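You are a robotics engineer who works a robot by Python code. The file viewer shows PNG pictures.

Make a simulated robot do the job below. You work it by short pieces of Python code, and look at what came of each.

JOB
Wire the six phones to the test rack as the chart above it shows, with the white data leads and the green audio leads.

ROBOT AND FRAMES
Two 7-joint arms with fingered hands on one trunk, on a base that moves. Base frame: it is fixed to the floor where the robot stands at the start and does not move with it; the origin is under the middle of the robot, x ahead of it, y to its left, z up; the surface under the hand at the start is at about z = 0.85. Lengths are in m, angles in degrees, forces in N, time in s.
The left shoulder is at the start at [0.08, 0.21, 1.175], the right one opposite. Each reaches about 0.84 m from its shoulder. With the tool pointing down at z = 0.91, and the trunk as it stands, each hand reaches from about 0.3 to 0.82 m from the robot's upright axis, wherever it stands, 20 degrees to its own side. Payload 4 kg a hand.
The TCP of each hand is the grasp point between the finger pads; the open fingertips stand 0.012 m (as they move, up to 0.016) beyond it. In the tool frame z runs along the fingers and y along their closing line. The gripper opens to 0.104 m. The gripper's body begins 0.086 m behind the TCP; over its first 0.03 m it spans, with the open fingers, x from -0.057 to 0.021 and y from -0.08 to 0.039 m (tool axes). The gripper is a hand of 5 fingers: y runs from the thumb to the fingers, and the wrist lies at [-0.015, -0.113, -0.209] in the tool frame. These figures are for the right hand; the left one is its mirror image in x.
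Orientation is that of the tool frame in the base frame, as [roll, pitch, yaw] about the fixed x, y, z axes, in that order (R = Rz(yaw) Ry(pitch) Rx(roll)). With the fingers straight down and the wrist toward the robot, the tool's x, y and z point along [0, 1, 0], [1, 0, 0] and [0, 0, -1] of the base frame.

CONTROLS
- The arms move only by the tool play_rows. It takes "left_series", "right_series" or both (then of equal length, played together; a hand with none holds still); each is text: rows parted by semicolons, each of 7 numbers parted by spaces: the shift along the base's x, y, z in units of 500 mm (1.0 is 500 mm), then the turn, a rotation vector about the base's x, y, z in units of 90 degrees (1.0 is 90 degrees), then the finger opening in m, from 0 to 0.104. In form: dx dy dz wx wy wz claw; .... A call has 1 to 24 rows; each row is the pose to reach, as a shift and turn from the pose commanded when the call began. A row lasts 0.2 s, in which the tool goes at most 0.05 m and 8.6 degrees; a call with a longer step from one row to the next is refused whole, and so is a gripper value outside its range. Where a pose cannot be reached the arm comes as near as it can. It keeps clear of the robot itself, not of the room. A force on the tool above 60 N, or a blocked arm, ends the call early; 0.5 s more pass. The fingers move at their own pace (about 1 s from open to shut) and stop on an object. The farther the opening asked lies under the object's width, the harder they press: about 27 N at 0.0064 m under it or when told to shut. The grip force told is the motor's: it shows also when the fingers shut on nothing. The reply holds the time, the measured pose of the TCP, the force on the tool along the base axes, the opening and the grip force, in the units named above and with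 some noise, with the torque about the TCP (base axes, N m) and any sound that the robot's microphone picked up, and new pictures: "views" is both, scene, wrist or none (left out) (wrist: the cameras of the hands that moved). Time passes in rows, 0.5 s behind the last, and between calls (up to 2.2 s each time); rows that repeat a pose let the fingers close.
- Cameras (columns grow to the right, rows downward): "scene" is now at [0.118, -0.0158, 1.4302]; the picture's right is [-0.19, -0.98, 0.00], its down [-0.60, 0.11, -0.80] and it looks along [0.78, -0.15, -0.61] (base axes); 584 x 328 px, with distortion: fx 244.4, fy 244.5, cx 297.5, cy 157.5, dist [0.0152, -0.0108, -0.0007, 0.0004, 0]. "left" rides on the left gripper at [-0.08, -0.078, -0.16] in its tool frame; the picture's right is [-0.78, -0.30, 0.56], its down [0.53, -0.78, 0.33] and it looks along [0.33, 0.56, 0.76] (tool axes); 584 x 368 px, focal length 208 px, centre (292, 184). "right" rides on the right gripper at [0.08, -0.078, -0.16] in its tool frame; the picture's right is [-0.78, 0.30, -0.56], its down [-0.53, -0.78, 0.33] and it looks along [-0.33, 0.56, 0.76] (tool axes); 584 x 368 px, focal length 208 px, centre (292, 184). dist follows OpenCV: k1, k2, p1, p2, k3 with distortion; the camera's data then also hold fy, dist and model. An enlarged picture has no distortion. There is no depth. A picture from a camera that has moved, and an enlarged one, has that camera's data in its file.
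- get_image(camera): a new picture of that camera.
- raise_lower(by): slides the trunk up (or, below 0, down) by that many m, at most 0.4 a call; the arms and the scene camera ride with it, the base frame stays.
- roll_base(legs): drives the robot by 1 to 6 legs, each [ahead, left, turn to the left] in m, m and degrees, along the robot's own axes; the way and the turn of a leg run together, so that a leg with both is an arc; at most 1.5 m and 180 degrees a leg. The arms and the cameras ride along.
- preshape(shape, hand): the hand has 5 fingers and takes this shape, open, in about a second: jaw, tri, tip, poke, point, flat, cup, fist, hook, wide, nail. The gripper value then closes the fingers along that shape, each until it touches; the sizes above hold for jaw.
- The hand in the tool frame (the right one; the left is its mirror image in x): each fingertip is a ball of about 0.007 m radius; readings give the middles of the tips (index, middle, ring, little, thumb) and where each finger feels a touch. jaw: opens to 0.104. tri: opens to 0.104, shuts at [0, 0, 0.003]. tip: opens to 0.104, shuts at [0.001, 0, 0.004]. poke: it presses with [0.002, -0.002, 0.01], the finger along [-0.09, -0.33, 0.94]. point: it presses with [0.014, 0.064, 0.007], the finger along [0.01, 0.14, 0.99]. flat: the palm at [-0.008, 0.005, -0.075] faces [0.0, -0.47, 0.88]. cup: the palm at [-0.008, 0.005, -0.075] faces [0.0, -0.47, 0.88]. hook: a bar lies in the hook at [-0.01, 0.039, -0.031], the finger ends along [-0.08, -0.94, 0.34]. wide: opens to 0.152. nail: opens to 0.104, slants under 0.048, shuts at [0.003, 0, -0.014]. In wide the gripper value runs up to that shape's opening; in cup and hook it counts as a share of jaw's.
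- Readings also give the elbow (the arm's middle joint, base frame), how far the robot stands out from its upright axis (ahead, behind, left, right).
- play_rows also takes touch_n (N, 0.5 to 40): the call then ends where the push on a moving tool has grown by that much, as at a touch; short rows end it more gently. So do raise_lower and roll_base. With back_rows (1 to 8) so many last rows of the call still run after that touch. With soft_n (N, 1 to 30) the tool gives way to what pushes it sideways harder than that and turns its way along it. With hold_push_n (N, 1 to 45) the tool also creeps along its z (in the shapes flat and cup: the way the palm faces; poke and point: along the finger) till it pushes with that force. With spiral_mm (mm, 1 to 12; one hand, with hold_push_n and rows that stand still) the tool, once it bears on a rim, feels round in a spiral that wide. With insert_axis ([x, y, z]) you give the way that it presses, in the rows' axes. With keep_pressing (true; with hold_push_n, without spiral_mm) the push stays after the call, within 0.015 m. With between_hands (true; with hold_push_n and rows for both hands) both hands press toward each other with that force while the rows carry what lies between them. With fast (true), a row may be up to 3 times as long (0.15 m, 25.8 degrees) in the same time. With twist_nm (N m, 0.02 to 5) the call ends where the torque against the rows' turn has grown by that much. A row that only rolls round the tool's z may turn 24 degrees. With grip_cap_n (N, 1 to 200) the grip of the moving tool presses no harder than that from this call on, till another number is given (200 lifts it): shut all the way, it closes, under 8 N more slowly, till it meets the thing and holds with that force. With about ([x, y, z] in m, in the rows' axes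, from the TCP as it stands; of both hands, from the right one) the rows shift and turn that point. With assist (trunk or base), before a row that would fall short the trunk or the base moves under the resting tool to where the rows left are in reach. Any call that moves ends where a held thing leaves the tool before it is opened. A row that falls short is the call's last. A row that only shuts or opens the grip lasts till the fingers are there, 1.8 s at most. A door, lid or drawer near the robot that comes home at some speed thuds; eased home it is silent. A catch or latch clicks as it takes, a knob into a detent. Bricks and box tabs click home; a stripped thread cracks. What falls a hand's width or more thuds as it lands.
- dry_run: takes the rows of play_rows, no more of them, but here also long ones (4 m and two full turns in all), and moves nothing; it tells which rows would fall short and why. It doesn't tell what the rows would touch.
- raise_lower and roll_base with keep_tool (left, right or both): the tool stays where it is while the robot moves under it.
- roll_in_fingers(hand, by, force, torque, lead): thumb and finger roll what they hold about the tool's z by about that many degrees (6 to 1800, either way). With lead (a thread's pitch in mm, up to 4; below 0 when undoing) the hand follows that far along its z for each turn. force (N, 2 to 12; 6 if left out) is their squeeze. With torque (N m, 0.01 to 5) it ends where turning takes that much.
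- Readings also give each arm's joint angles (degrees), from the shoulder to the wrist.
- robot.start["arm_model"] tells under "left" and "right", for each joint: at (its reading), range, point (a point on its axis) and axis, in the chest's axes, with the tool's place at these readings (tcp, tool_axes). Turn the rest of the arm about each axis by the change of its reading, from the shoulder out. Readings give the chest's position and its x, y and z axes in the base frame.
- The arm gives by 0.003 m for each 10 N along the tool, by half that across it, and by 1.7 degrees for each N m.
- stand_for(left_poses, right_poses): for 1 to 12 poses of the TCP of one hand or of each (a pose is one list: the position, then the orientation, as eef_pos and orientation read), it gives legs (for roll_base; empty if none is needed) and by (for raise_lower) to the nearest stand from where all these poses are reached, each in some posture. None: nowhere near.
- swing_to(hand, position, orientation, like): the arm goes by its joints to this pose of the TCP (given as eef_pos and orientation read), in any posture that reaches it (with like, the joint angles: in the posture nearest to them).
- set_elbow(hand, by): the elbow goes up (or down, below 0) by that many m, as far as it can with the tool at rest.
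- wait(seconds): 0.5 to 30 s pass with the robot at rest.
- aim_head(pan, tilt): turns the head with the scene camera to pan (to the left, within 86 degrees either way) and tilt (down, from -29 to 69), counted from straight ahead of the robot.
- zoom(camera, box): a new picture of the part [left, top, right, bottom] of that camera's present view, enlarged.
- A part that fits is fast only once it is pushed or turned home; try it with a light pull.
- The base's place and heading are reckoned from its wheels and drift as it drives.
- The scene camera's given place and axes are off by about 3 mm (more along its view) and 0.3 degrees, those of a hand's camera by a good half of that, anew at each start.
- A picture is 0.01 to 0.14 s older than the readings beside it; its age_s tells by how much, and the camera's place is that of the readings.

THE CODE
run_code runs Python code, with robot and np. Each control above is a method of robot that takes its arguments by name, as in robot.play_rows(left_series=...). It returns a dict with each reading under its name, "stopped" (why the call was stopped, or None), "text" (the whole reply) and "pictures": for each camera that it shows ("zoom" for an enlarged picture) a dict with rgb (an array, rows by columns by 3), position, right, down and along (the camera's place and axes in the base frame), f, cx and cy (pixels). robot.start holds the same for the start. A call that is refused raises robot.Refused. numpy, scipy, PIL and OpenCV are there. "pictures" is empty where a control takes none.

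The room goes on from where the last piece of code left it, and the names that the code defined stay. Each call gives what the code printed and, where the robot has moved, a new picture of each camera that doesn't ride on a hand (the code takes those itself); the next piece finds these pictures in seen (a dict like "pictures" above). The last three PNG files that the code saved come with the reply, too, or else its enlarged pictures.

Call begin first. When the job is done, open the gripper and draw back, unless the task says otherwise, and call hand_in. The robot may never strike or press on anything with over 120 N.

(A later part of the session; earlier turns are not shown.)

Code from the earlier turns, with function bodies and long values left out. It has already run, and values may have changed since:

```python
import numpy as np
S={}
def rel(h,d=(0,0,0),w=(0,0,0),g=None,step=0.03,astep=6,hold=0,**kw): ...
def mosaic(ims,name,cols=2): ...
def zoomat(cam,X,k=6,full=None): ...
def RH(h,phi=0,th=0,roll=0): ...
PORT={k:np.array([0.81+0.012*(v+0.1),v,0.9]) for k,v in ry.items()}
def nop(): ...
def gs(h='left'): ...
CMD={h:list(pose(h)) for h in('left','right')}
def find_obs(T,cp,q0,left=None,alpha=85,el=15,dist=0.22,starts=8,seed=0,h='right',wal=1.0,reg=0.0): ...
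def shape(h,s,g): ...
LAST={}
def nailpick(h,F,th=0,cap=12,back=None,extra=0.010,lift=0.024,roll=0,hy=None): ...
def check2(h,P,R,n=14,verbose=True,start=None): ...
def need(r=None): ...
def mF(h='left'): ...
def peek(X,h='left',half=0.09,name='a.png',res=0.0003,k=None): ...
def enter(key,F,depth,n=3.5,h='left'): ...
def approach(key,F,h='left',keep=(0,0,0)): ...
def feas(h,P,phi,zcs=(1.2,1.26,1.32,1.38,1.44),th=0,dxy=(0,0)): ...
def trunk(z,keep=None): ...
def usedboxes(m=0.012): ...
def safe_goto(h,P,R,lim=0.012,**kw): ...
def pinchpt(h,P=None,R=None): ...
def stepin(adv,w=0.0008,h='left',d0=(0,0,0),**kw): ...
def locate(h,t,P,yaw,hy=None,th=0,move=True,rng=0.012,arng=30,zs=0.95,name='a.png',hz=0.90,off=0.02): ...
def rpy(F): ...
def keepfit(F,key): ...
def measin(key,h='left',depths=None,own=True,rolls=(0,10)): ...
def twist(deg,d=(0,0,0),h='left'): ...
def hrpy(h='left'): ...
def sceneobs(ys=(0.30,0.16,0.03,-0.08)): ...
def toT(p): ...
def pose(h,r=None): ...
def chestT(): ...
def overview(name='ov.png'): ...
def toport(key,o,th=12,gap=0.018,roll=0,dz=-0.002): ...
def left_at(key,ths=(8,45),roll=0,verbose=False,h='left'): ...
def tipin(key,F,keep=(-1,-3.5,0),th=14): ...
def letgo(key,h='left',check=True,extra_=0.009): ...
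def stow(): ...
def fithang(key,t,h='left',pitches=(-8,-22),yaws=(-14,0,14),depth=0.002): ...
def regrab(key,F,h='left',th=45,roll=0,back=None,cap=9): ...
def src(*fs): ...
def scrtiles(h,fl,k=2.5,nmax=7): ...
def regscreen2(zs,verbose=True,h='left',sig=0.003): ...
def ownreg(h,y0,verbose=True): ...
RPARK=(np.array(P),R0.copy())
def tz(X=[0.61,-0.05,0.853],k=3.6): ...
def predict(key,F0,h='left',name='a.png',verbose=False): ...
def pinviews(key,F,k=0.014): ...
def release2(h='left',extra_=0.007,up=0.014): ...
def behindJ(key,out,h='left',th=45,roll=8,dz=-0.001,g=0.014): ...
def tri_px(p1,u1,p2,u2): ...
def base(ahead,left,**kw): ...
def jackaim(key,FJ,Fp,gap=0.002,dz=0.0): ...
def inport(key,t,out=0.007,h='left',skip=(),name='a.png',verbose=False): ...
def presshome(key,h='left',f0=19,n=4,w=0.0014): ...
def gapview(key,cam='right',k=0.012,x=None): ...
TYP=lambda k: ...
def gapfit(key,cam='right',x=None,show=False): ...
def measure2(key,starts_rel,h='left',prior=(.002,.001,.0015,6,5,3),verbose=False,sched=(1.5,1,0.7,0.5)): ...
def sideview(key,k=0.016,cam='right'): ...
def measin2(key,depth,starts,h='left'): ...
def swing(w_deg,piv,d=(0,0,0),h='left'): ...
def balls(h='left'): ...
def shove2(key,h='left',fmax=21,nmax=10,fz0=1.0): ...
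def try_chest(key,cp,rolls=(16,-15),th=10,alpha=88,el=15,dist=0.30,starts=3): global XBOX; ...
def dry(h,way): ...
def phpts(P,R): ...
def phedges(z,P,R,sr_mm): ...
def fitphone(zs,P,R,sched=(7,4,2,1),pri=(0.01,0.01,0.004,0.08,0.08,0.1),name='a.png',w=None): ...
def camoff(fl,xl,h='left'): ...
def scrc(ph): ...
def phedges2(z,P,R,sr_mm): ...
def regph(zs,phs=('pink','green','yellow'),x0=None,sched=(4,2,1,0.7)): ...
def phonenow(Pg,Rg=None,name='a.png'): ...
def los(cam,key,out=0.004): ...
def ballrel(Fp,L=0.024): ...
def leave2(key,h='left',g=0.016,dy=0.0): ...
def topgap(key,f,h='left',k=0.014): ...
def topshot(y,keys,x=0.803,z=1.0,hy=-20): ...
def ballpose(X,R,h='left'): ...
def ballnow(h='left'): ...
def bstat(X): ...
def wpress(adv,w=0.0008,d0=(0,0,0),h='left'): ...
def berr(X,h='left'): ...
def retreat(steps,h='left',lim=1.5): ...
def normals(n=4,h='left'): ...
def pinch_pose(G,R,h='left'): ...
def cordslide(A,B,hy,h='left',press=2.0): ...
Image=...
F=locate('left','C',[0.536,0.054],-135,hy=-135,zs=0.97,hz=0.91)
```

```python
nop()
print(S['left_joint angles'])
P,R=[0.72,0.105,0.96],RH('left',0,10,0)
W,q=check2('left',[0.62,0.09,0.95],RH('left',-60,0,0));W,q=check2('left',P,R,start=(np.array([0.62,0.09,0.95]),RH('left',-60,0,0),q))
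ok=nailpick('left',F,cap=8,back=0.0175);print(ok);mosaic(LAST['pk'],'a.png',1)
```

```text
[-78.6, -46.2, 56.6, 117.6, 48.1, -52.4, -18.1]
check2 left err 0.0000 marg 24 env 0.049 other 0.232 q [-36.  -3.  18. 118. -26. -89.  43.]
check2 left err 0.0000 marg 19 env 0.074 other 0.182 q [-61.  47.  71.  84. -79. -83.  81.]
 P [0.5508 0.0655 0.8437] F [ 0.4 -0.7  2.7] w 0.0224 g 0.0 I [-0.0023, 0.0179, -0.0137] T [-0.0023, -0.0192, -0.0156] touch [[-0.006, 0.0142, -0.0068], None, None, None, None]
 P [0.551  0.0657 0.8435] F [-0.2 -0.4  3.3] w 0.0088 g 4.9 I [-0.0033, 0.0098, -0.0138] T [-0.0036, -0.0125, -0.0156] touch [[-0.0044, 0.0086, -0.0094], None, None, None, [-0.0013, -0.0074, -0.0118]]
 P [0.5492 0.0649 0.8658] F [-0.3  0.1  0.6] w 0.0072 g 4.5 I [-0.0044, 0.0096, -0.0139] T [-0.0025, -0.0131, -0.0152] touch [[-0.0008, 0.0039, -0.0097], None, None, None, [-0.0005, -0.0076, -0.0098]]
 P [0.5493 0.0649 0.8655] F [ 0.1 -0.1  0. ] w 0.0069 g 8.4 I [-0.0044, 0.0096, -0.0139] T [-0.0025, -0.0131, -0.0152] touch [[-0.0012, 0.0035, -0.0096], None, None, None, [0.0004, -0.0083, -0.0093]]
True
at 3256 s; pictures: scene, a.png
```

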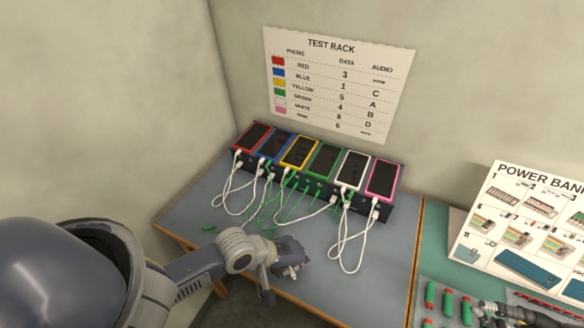

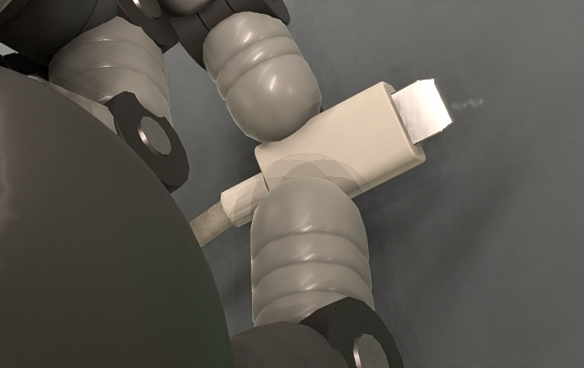

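```python
nop()
safe_goto('left',[0.585,0.075,0.905],RH('left',-80,0,0),step=0.012,astep=5);need();gs()
safe_goto('left',[0.65,0.095,0.94],RH('left',0,8,0),step=0.012,astep=5);need();gs()
print(S['left_joint angles'])
oC=try_chest('greenC',chestT()[0],rolls=(12,-12),starts=4,dist=0.28,el=22)
los(oC['cam'] if 'cam' in oC else np.array([0.782,-0.174,1.077]),'greenC')
mosaic([zoomat('left',pinchpt('left'),4),zoomat('scene',[0.66,0.18,0.87],3.5)],'a.png')
```

```text
P [0.5839 0.074  0.9044] F [-0.6  0.5 -0.4] w 0.0068 g 8.2 I [-0.0044, 0.0096, -0.0139] T [-0.0025, -0.0131, -0.0152] touch [[-0.0011, 0.0043, -0.0099], None, None, None, [-0.0001, -0.008, -0.0096]]
 P [0.65   0.0936 0.9395] F [-0.1 -0.   0.1] w 0.0068 g 8.2 I [-0.0044, 0.0096, -0.0139] T [-0.0025, -0.0131, -0.0152] touch [[-0.0016, 0.0045, -0.0101], None, None, None, [0.0002, -0.0069, -0.0101]]
[-43.8, 17.4, 25.0, 94.8, -48.1, -110.5, 95.1]
[ 0.219  -0.0963  1.3118] [(np.float64(0.0), 19), (np.float64(0.0), 19)] cost 1.2 a 87 e 22 D 0.33 uv [126.  88.] cl 0.035 sl 0.040 m 45 cam [ 0.78  -0.203  1.087] P [ 0.646 -0.084  1.01 ] q [  38.   59.  -93.   71.  -59.   70. -102.]
[('8', 148, -20), ('pinkC', 77, -18), ('6', 111, -13), ('whiteC', 39, -11), ('whiteJ', 50, -13), ('D', 71, -5), ('5', 93, -9)]
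at 3263 s; pictures: scene, a.png
```

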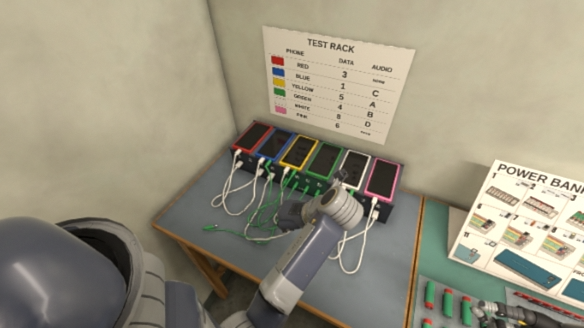

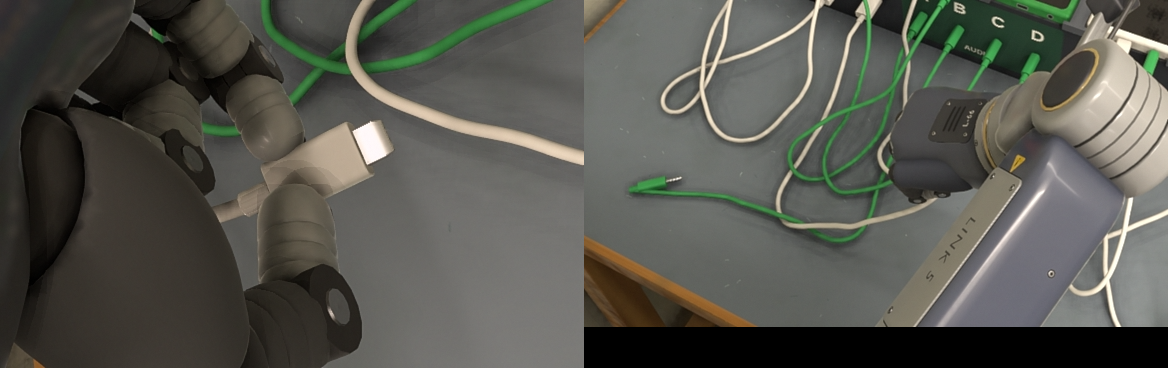

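```python
nop()
cp=chestT()[0].copy();cp[2]=1.37
oC2=try_chest('greenC',cp,rolls=(12,-12),starts=4,dist=0.28,el=16)
los(oC2['cam'] if 'cam' in oC2 else None,'greenC')
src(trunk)
Image.fromarray(zoomat('scene',[0.60,0.20,0.86],6)['rgb']).save('a.png')
```

```text
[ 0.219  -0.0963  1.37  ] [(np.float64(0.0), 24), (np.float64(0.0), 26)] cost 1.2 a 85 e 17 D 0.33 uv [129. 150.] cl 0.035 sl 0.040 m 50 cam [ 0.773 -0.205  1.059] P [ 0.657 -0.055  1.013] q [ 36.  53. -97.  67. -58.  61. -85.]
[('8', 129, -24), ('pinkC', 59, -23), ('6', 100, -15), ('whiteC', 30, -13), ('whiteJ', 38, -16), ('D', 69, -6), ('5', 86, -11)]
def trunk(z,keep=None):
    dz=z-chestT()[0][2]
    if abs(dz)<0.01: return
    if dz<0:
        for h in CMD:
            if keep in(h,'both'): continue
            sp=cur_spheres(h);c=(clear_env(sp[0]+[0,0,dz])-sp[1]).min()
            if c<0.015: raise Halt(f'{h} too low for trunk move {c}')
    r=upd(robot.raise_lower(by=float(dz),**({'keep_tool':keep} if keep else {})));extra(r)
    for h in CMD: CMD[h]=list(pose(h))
at 3263 s; pictures: a.png
```

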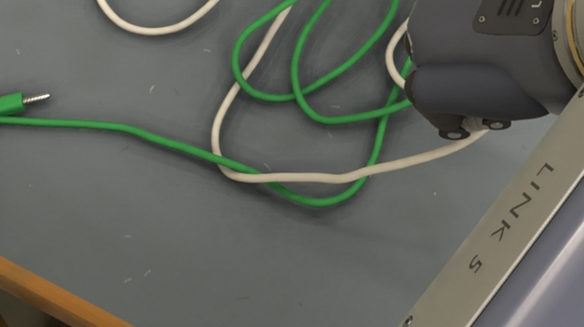

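```python
nop()
trunk(1.37,keep='both');gs();print(S['left_joint angles'])
F=toport('greenC',oC2,th=10,gap=0.02,roll=0);keepfit(F,'greenC');mosaic(LAST['fit'],'a.png');print(mF('left'))
```

```text
P [0.6501 0.0941 0.9367] F [-0.4  0.2 -1.1] w 0.0068 g 8.0 I [-0.0044, 0.0096, -0.0139] T [-0.0025, -0.0131, -0.0152] touch [[0.0001, 0.0038, -0.0101], None, None, None, [-0.0016, -0.0072, -0.0095]]
[-44.6, 13.6, 25.8, 87.1, -44.2, -102.7, 103.6]
 P [0.7668 0.108  0.9511] F [-0.9 -0.3  0.5] w 0.0068 g 7.9 I [-0.0044, 0.0096, -0.0139] T [-0.0025, -0.0131, -0.0152] touch [[-0.0013, 0.0045, -0.0101], None, None, None, [-0.0009, -0.007, -0.0102]]
reg [ 0.7 -0.7  1.   2.  -0.3  0.4] greenC:0.14 greenJ:0.17 greenC:0.31 greenJ:0.02
regscreen [-1.1 -2.9 -1.   2.4 -0.1  0.6] [108, 43, 168] [258, 250, 250] 0.14
  fit re 0 n [52, 66] [88, 87, 85] in 0.89 sl 0.7 pinch [-17.6  -1.2  -1.4]  tip-port mm [-20.65  -1.19   0.78] rpy [14.2 -2.5 -1.2]
  fit re 0 n [44, 62] [87, 86, 80] in 0.90 sl 0.8 pinch [-17.5  -1.3  -1.6]  tip-port mm [-20.74  -1.41   0.87] rpy [13.7 -2.3 -2. ]
[-0.9489 -0.3156  0.5   ]
at 3270 s; pictures: scene, a.png
```

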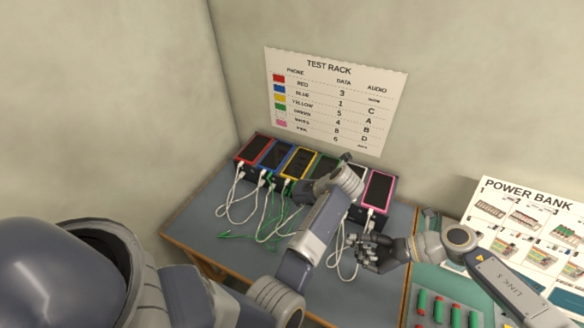

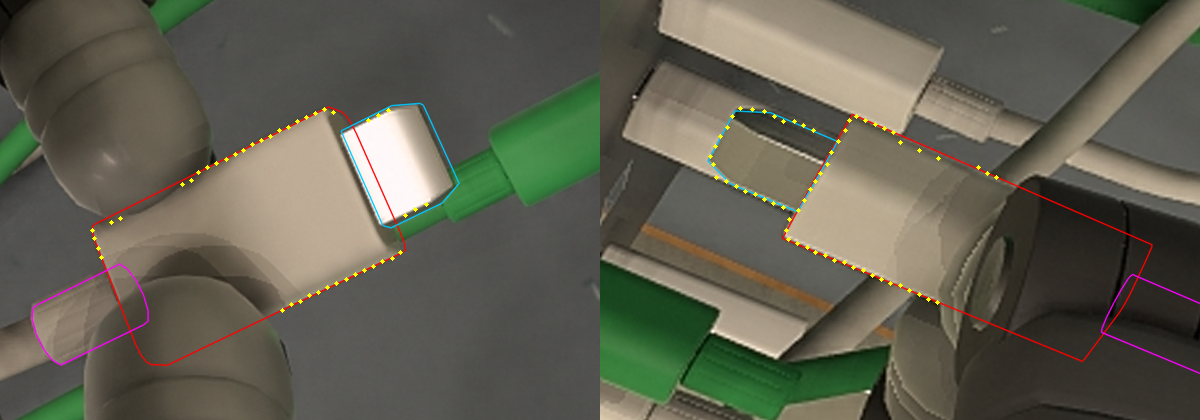

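```python
nop()
F=approach('greenC',F,keep=(2,-1.5,0));gs();print(hrpy('left'))
mosaic(LAST['fit'],'a.png')
mosaic([zoomat('left',PORT['greenC']+[-0.03,0.02,0],2.2),sideview('greenC')],'b.png')
```

```text
fit re 0 n [52, 64] [92, 91, 87] in 0.96 sl 1.2 pinch [-19.4   0.9  -2.4]  tip-port mm [-12.28  -0.66  -0.42] rpy [6.6 0.4 2.5]
  fit re 0 n [51, 71] [99, 98, 97] in 0.95 sl 1.2 pinch [-17.5  -0.5  -0.8]  tip-port mm [-4.77  0.02  0.42] rpy [ 4.2 -1.5  0.3]
  fit re 1 n [51, 68] [93, 93, 91] in 0.92 sl 1.2 pinch [-18.3   0.6  -1.3]  tip-port mm [-2.56  0.   -0.51] rpy [ 3.8 -1.   0.3]
 P [0.784  0.1059 0.951 ] F [-0.3 -0.5 -0.5] w 0.0061 g 7.6 I [-0.0044, 0.0096, -0.0139] T [-0.0025, -0.0131, -0.0152] touch [[0.0003, 0.0027, -0.0105], None, None, None, [-0.0022, -0.0087, -0.0107]]
[-16.5 -10.4   1.1]
at 3273 s; pictures: scene, a.png, b.png
```

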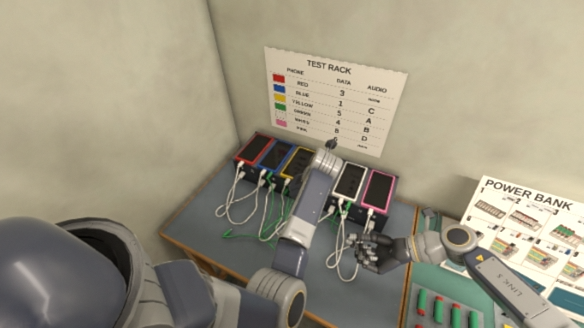

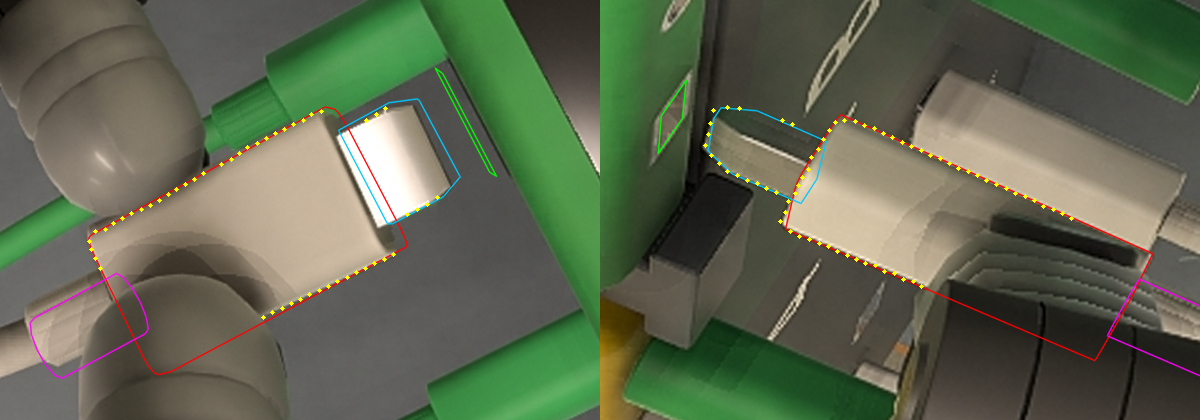

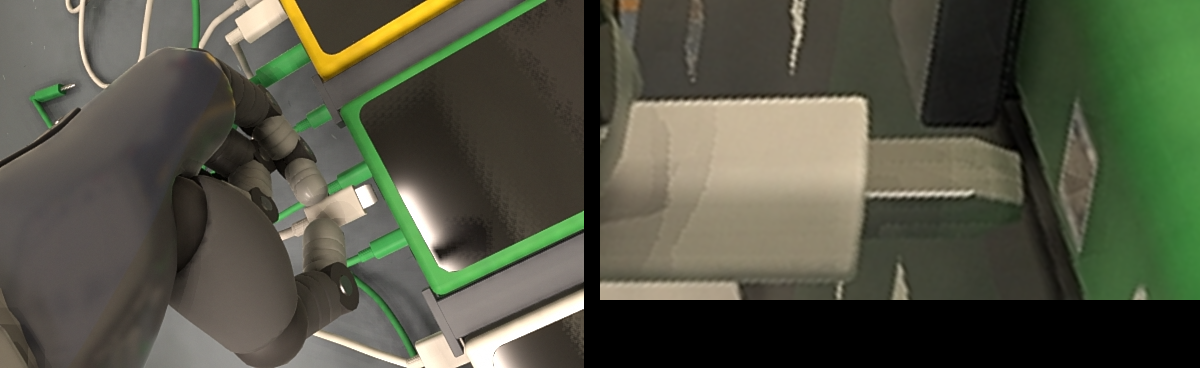

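```python
nop()
r=enter('greenC',F,0.005,n=3);gs()
F=measin('greenC')
mosaic(LAST['fit']+[sideview('greenC')],'a.png')
```

```text
push stopped in row 8 (left hand): the force on the tool changed  [] P [0.7891 0.1061 0.951 ] F [-0.6  0.1  1. ] w 0.0058 g 8.2 I [-0.0044, 0.0096, -0.0139] T [-0.0009, -0.0131, -0.0151] touch [[-0.0012, 0.004, -0.0091], None, None, None, [-0.0013, -0.0068, -0.0098]]
 P [0.7891 0.1061 0.951 ] F [-0.6  0.1  1. ] w 0.0058 g 8.2 I [-0.0044, 0.0096, -0.0139] T [-0.0009, -0.0131, -0.0151] touch [[-0.0012, 0.004, -0.0091], None, None, None, [-0.0013, -0.0068, -0.0098]]
  in n [40, 51] [68, 67, 66] sl 0.8 pinch [-17.4  -0.9  -0.5]  tip-port mm [ 1.26  0.   -0.05] rpy [ 4.5 -1.9 -1.4]
at 3275 s; pictures: scene, a.png
```

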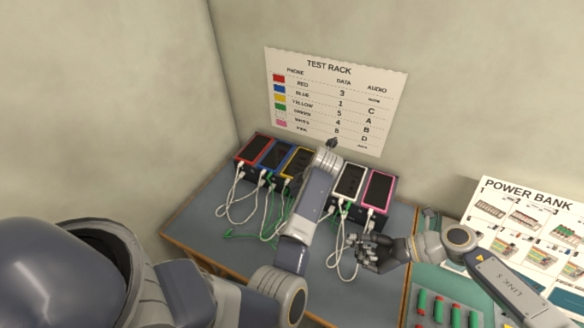

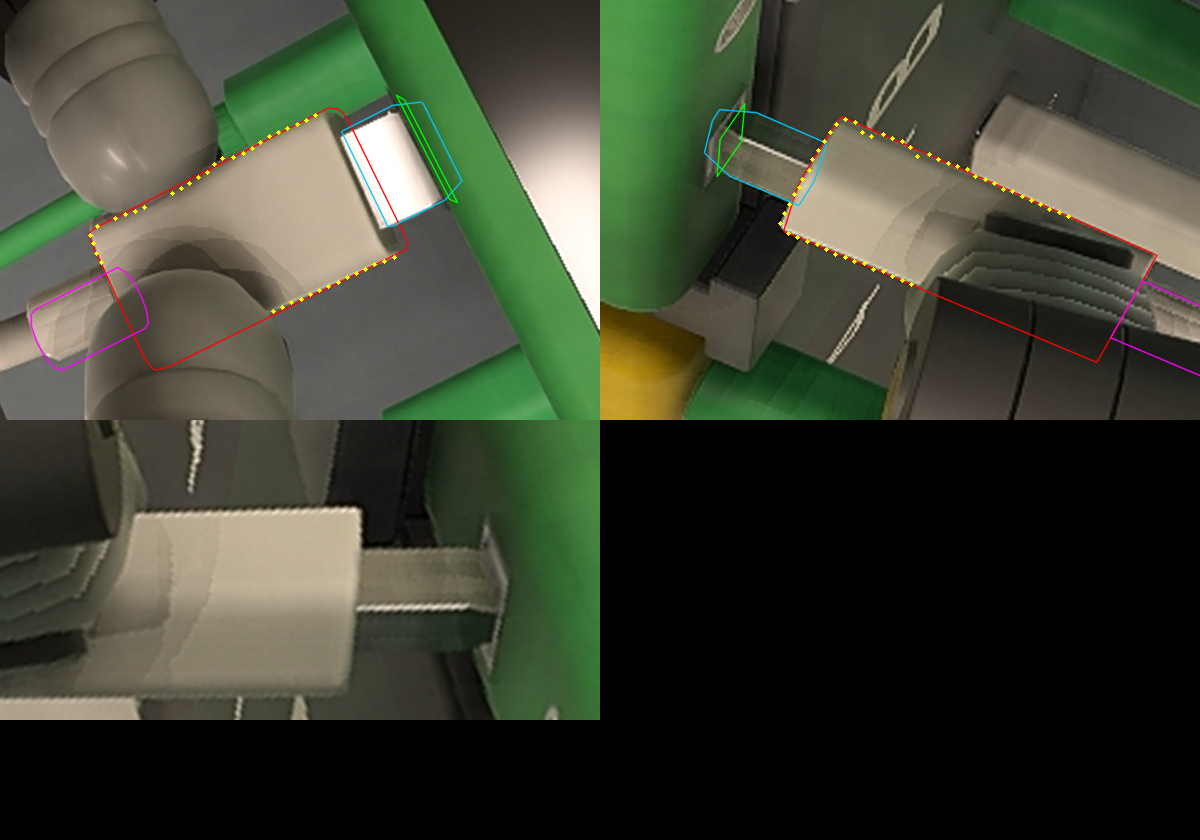

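```python
nop()
twist(-3,(0.0005,0,0))
r=stepin(0.002,w=0.0006,grip_cap_n=13);F=measin('greenC',depths=(0.0015,0.003,0.0045),rolls=(-3,4));gs();print(hrpy('left'))
mosaic(LAST['fit']+[sideview('greenC'),zoomat('left',PORT['greenC']+[-0.03,0.03,0],2.5)],'a.png')
```

```text
twist F [-2.2  0.2 -0.2] 
  F [-5.8 -0.1 -0.4] g 13.5 T [-0.0015, -0.0121, -0.0148]  
  in n [36, 62] [75, 75, 74] sl 0.9 pinch [-18.6   0.6  -0.3]  tip-port mm [ 1.87  0.11 -0.01] rpy [ 4.6 -2.7 -2.1]
 P [0.7901 0.1065 0.9518] F [-5.8 -0.1 -0.4] w 0.0047 g 13.5 I [-0.0034, 0.0083, -0.0145] T [-0.0015, -0.0121, -0.0148] touch [[-0.0021, 0.004, -0.011], None, None, None, [-0.0023, -0.0083, -0.0087]]
[-19.4 -10.9   1.6]
at 3278 s; pictures: scene, a.png
```

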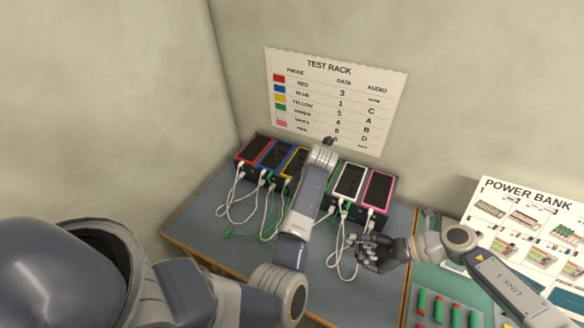

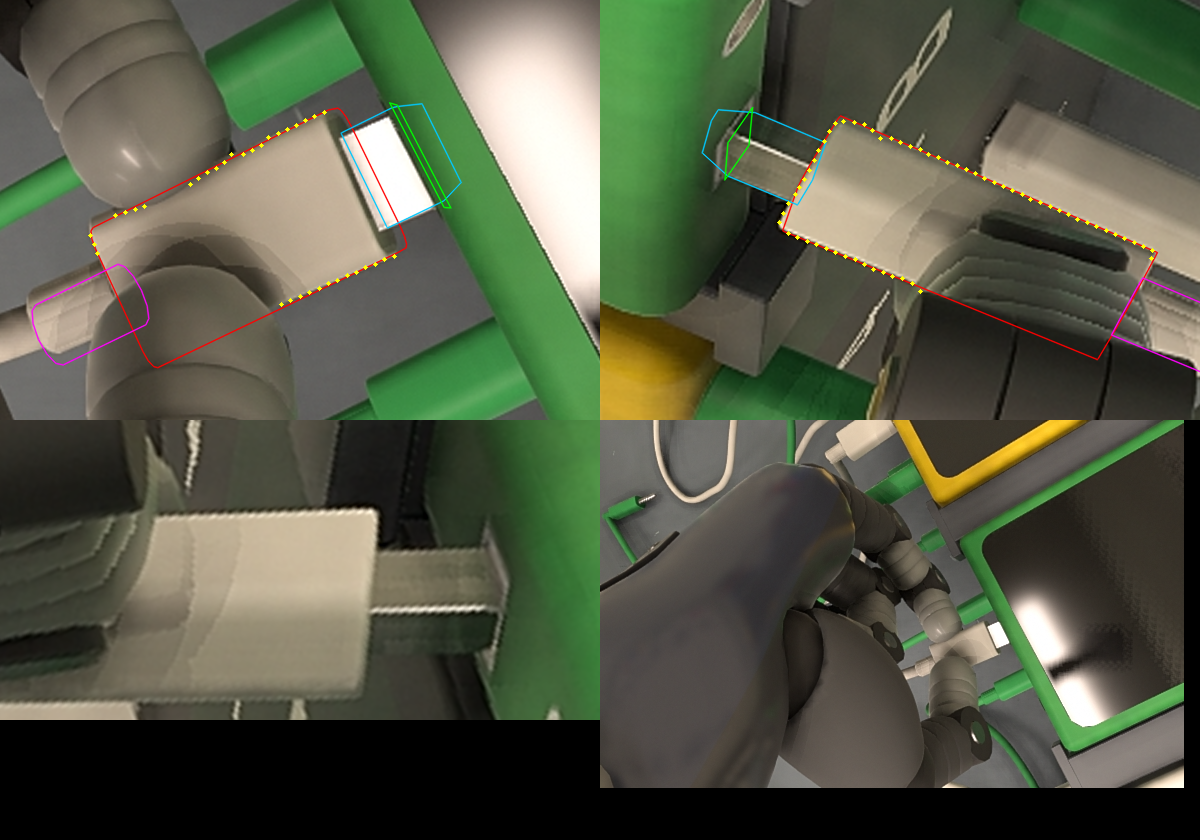

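```python
nop()
stepin(-0.0008,w=0)
twist(-3,(0,-0.0003,0.0005))
r=stepin(0.0025,w=0.0007,grip_cap_n=16);F=measin('greenC',depths=(0.002,0.0035,0.005,0.0066),rolls=(-3,4));gs();print(hrpy('left'))
mosaic(LAST['fit']+[sideview('greenC'),zoomat('left',PORT['greenC']+[-0.03,0.03,0],2.5)],'a.png')
```

```text
F [-4.   0.   0.1] g 13.3 T [-0.0015, -0.0121, -0.0148]  
  twist F [-3.8  0.1 -0.7] 
  F [-9.1  0.9 -2.6] g 16.1 T [-0.0018, -0.013, -0.014]  
  in n [28, 60] [71, 71, 70] sl 0.6 pinch [-17.6   1.7   0.1]  tip-port mm [2.09 0.34 0.64] rpy [ 7.  -7.2  1.9]
 P [0.7901 0.1052 0.9498] F [-9.1  0.9 -2.6] w 0.0028 g 16.1 I [-0.0061, 0.0079, -0.0129] T [-0.0018, -0.013, -0.014] touch [[-0.0037, 0.0032, -0.0104], None, None, None, [-0.0037, -0.0078, -0.0078]]
[-22.4 -10.8   2.2]
at 3282 s; pictures: scene, a.png
```

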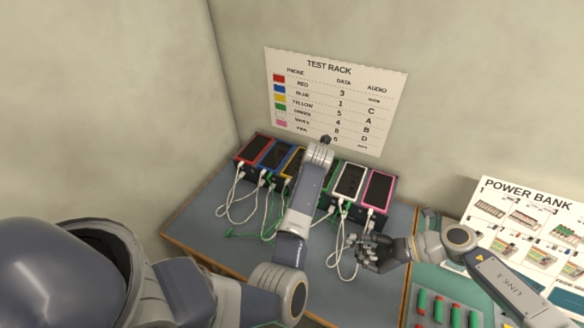

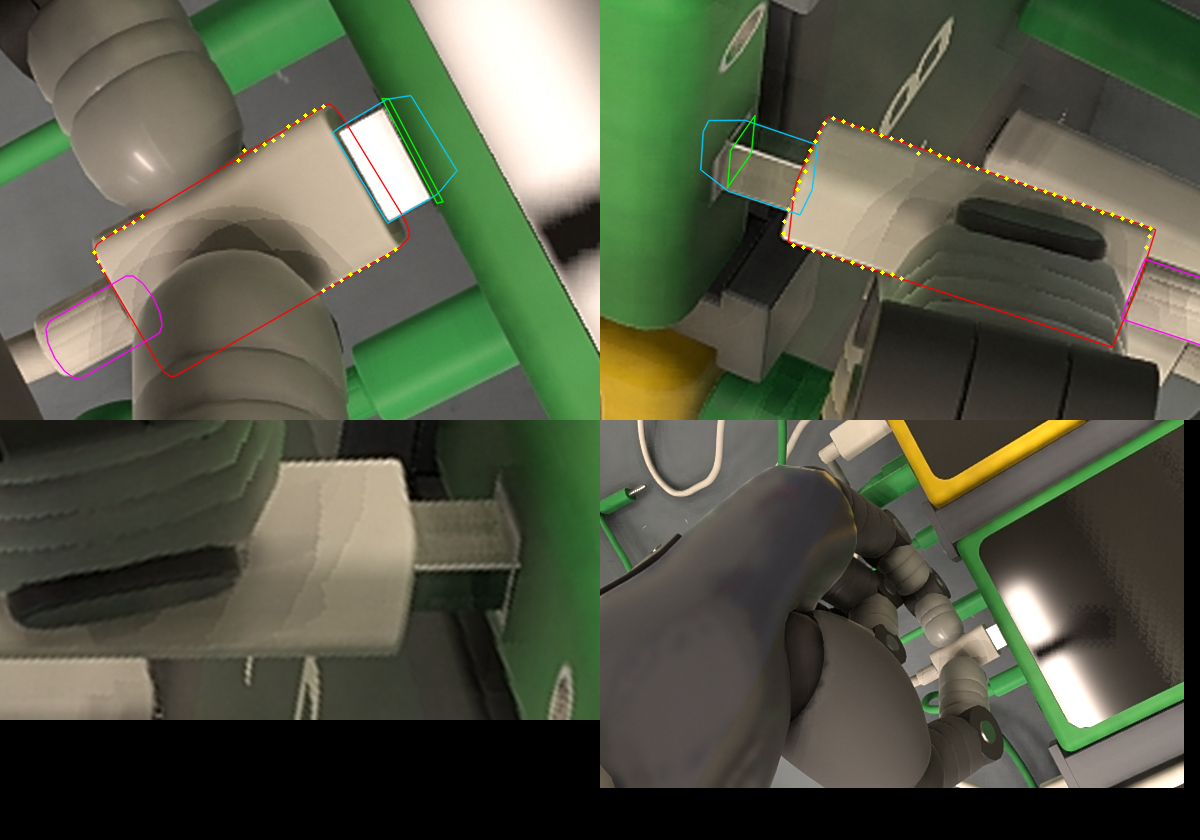

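```python
nop()
print(CMD['left'][0].round(4))
stepin(-0.0028,w=0,grip_cap_n=10);F=measin('greenC',depths=(0.001,0.002,0.003),rolls=(0,7));gs();print(hrpy('left'))
mosaic(LAST['fit']+[sideview('greenC'),zoomat('left',PORT['greenC']+[-0.03,0.03,0],2.5)],'a.png')
```

```text
[0.7933 0.1048 0.9517]
  F [-0.1 -1.1  0.8] g 10.1 T [-0.0036, -0.0134, -0.0141]  
  in n [38, 55] [72, 72, 71] sl 0.8 pinch [-16.5  -1.4   0.4]  tip-port mm [ 2.59  0.48 -0.16] rpy [ 5.1 -2.   2.5]
 P [0.7916 0.104  0.9517] F [-0.1 -1.1  0.8] w 0.0042 g 10.1 I [-0.0039, 0.0082, -0.0132] T [-0.0036, -0.0134, -0.0141] touch [[-0.0034, 0.0038, -0.0101], None, None, None, [-0.004, -0.0074, -0.0083]]
[-22.4 -10.8   2.2]
at 3284 s; pictures: scene, a.png
```

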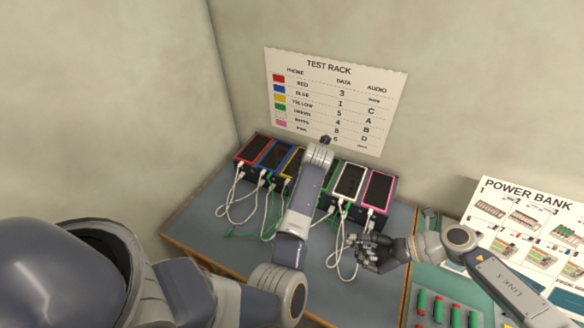

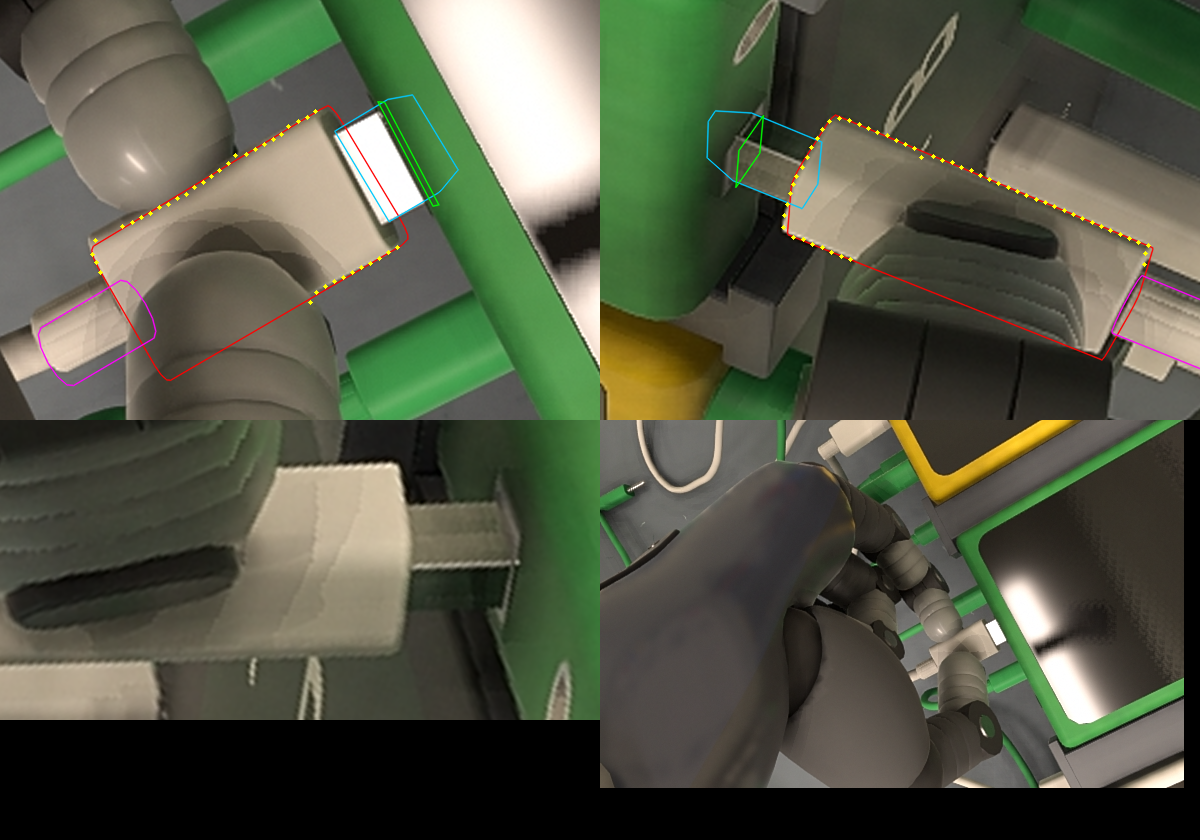

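```python
nop()
stepin(0.001,w=0,grip_cap_n=6);gs()
for i in range(2):
    twist(6,(0.0002,0,0));F=measin('greenC',depths=(0.001,0.002,0.003),rolls=(3,10));gs();print(hrpy('left'))
    if rpy(F)[0]>12: break
mosaic(LAST['fit']+[sideview('greenC'),zoomat('left',PORT['greenC']+[-0.03,0.03,0],2.5)],'a.png')
```

```text
F [-0.9  0.2  0.2] g 6.3 T [-0.0036, -0.0126, -0.0149]  
 P [0.7912 0.1057 0.9518] F [-0.9  0.2  0.2] w 0.0053 g 6.3 I [-0.0038, 0.0088, -0.0128] T [-0.0036, -0.0126, -0.0149] touch [[-0.0029, 0.0041, -0.0109], None, None, None, [-0.0042, -0.0081, -0.0085]]
  twist F [ 0.   0.4 -0. ] 
  in n [39, 40] [58, 57, 54] sl 0.8 pinch [-18.2  -1.5  -2.1]  tip-port mm [2.45 0.1  0.03] rpy [ 7.4 -2.6 -0. ]
 P [0.7909 0.1053 0.9505] F [ 0.   0.4 -0. ] w 0.0053 g 6.5 I [-0.0038, 0.0088, -0.0128] T [-0.0036, -0.0126, -0.0149] touch [[-0.0029, 0.0032, -0.0112], None, None, None, [-0.0035, -0.0075, -0.0078]]
[-16.3 -11.    1. ]
  twist F [-0.3  0.1  0.5] 
  in n [36, 37] [57, 56, 55] sl 0.7 pinch [-16.7  -1.6  -1. ]  tip-port mm [2.27 0.28 0.05] rpy [ 9.2 -4.1 -1.4]
 P [0.7924 0.1062 0.9504] F [-0.3  0.1  0.5] w 0.0054 g 5.9 I [-0.0038, 0.0088, -0.0128] T [-0.0028, -0.0121, -0.0146] touch [[-0.0024, 0.0047, -0.0115], None, None, None, [-0.0036, -0.0074, -0.0082]]
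[-10.2 -11.1  -0.2]
at 3287 s; pictures: scene, a.png
```

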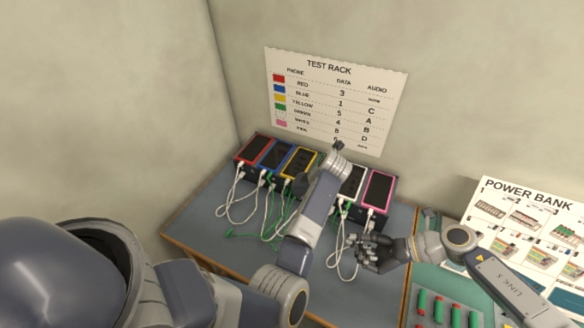

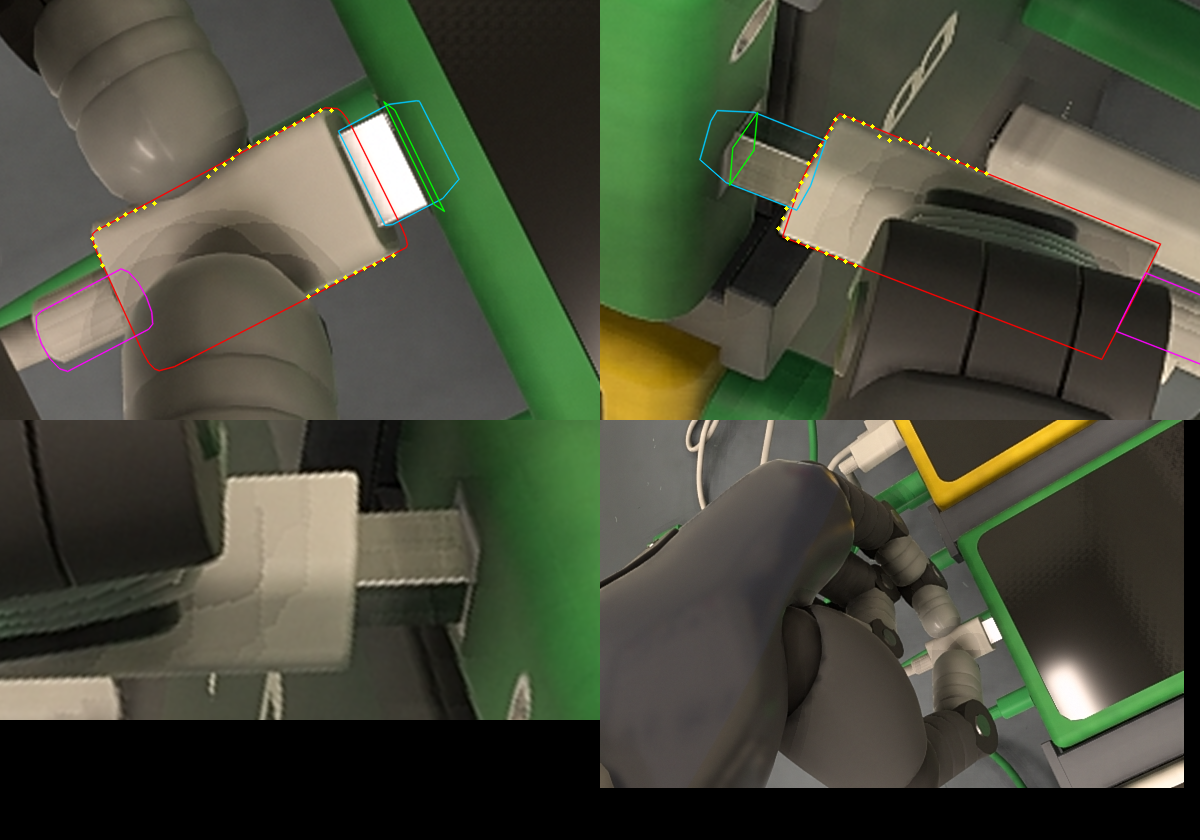

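```python
nop()
for i in range(2):
    twist(6,(0.0004,0,0.0003));F=measin('greenC',depths=(0.001,0.002,0.003),rolls=(5,12));gs();print(hrpy('left'))
    if rpy(F)[0]>15: break
mosaic(LAST['fit']+[sideview('greenC'),zoomat('left',PORT['greenC']+[-0.03,0.03,0],2.5)],'a.png')
```

```text
twist F [-1.  -0.5 -0.4] 
  in n [30, 32] [48, 44, 44] sl 1.1 pinch [-16.7  -1.4   0.2]  tip-port mm [2.08 0.21 0.27] rpy [ 4.5 -1.3 -1.1]
 P [0.7907 0.1068 0.9517] F [-1.  -0.5 -0.4] w 0.0053 g 5.7 I [-0.0043, 0.0102, -0.0129] T [-0.0028, -0.0121, -0.0146] touch [[-0.0022, 0.0052, -0.0112], None, None, None, [-0.0015, -0.0071, -0.0081]]
[ -4.1 -11.1  -1.4]
  twist F [-1.4  0.5 -1. ] 
  in n [31, 36] [51, 48, 47] sl 1.0 pinch [-16.6  -2.4   0.9]  tip-port mm [2.07 0.18 0.01] rpy [10.9 -2.6 -2.2]
 P [0.7921 0.1075 0.9529] F [-1.4  0.5 -1. ] w 0.0048 g 5.9 I [-0.0038, 0.0103, -0.0117] T [-0.0017, -0.0121, -0.0148] touch [[-0.0021, 0.0053, -0.009], None, None, None, [0.0004, -0.007, -0.008]]
[  2.  -11.   -2.5]
at 3289 s; pictures: scene, a.png
```

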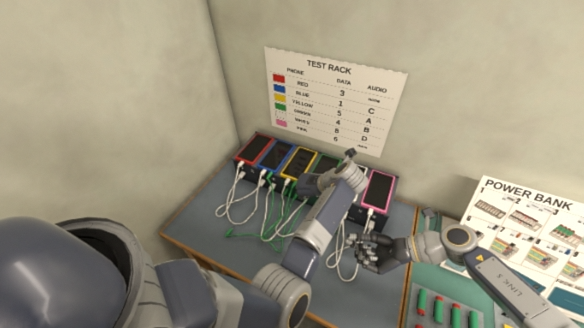

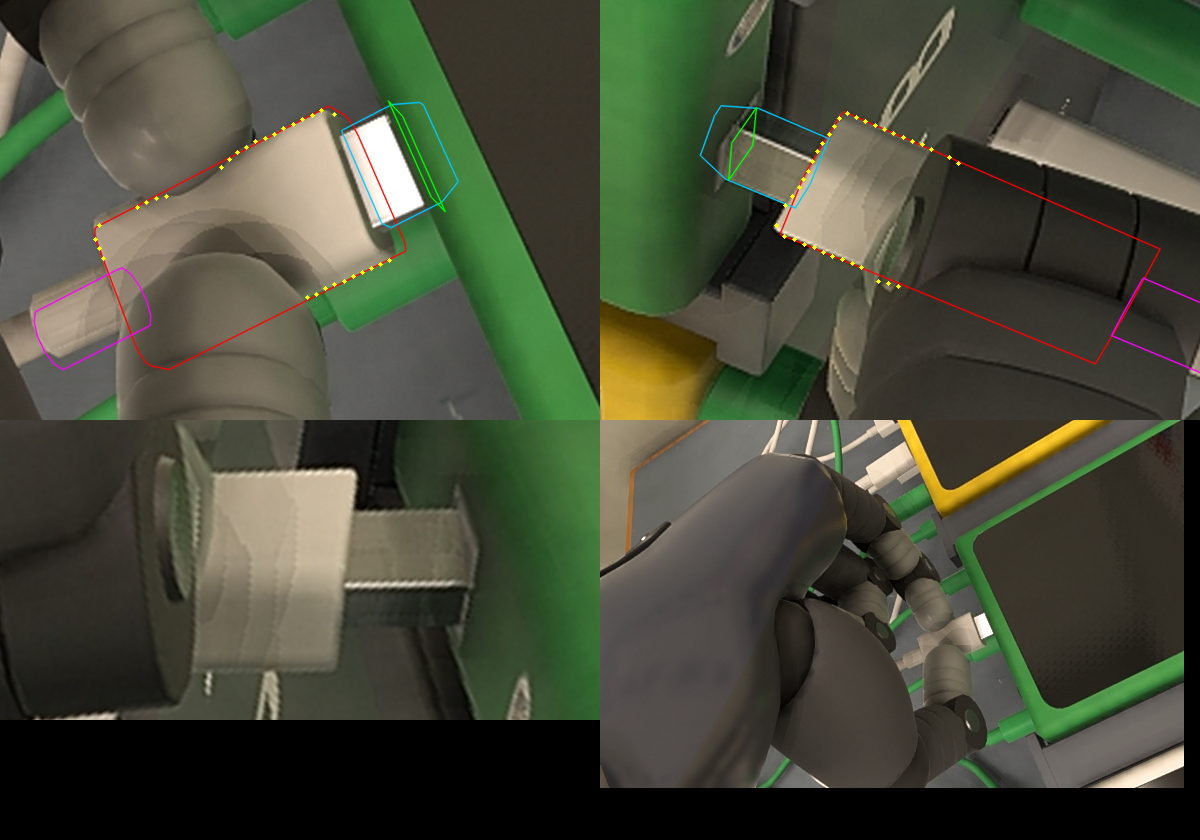

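```python
nop()
rel('left',g=0,hold=1,grip_cap_n=9)
twist(-8,(-0.0002,-0.0003,0));F=measin('greenC',depths=(0.001,0.002,0.003),rolls=(0,8));gs();print(hrpy('left'));s1=sideview('greenC')
twist(-6,(0.0003,0,0));F=measin('greenC',depths=(0.002,0.003,0.004),rolls=(-3,5));gs();print(hrpy('left'))
mosaic(LAST['fit']+[s1,sideview('greenC')],'a.png')
```

```text
twist F [-1.7  0.3 -0.8] 
  in n [25, 37] [52, 51, 51] sl 0.4 pinch [-16.   -2.1   0.2]  tip-port mm [ 2.24 -0.73  0.37] rpy [ 5.4 -1.9 -4.3]
 P [0.7924 0.1058 0.9516] F [-1.7  0.3 -0.8] w 0.0048 g 8.6 I [-0.0048, 0.0083, -0.0132] T [-0.002, -0.0131, -0.014] touch [[-0.0015, 0.0035, -0.0092], None, None, None, [-0.003, -0.0089, -0.0081]]
[ -6.1 -11.1  -1. ]
  twist F [-2.1 -0.3 -1.3] 
  in n [39, 36] [57, 56, 56] sl 0.8 pinch [-14.6   0.4  -1.6]  tip-port mm [ 2.09 -0.07  0.  ] rpy [ 9.7  0.5 -0.5]
 P [0.793  0.1061 0.952 ] F [-2.1 -0.3 -1.3] w 0.0051 g 8.6 I [-0.0048, 0.0086, -0.0137] T [-0.002, -0.0131, -0.014] touch [[-0.0022, 0.0029, -0.0087], None, None, None, [-0.0036, -0.0077, -0.0082]]
[-12.2 -11.1   0.2]
at 3292 s; pictures: scene, a.png
```

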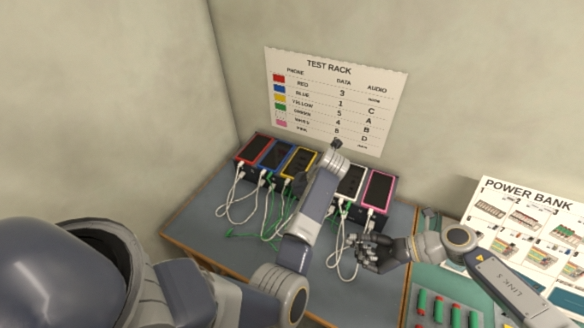

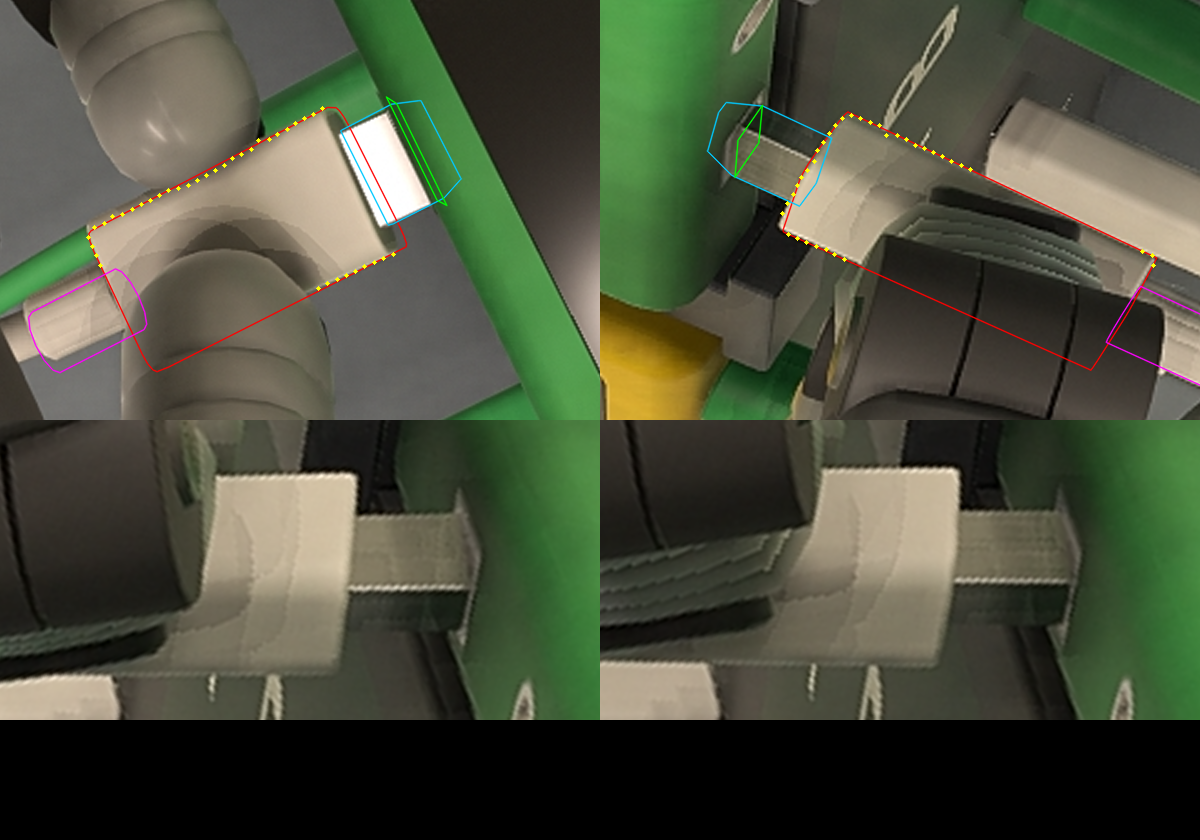

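```python
nop()
stepin(-0.0022,w=0);s0=sideview('greenC');gs()
twist(-5);s1=sideview('greenC');F=measin('greenC',depths=(0.0003,0.001,0.002),rolls=(-3,5));gs();print(hrpy('left'))
mosaic(LAST['fit']+[s0,s1],'a.png')
```

```text
F [ 1.3  0.5 -0.4] g 9.3 T [-0.0026, -0.013, -0.0138]  
 P [0.791  0.1056 0.9517] F [ 1.3  0.5 -0.4] w 0.0047 g 9.3 I [-0.0048, 0.0086, -0.0137] T [-0.0026, -0.013, -0.0138] touch [[-0.0038, 0.0035, -0.0082], None, None, None, [-0.0026, -0.0083, -0.0091]]
  twist F [ 1.6 -0.8  0.1] 
  in n [36, 56] [74, 73, 73] sl 0.6 pinch [-14.9   0.8   0.1]  tip-port mm [ 1.27 -0.11 -0.11] rpy [8.9 0.7 1.9]
 P [0.7926 0.1044 0.9525] F [ 1.6 -0.8  0.1] w 0.0049 g 9.0 I [-0.004, 0.0078, -0.014] T [-0.0026, -0.013, -0.0138] touch [[-0.0019, 0.0032, -0.0099], None, None, None, [-0.0023, -0.0081, -0.009]]
[-17.3 -11.    1.2]
at 3294 s; pictures: scene, a.png
```

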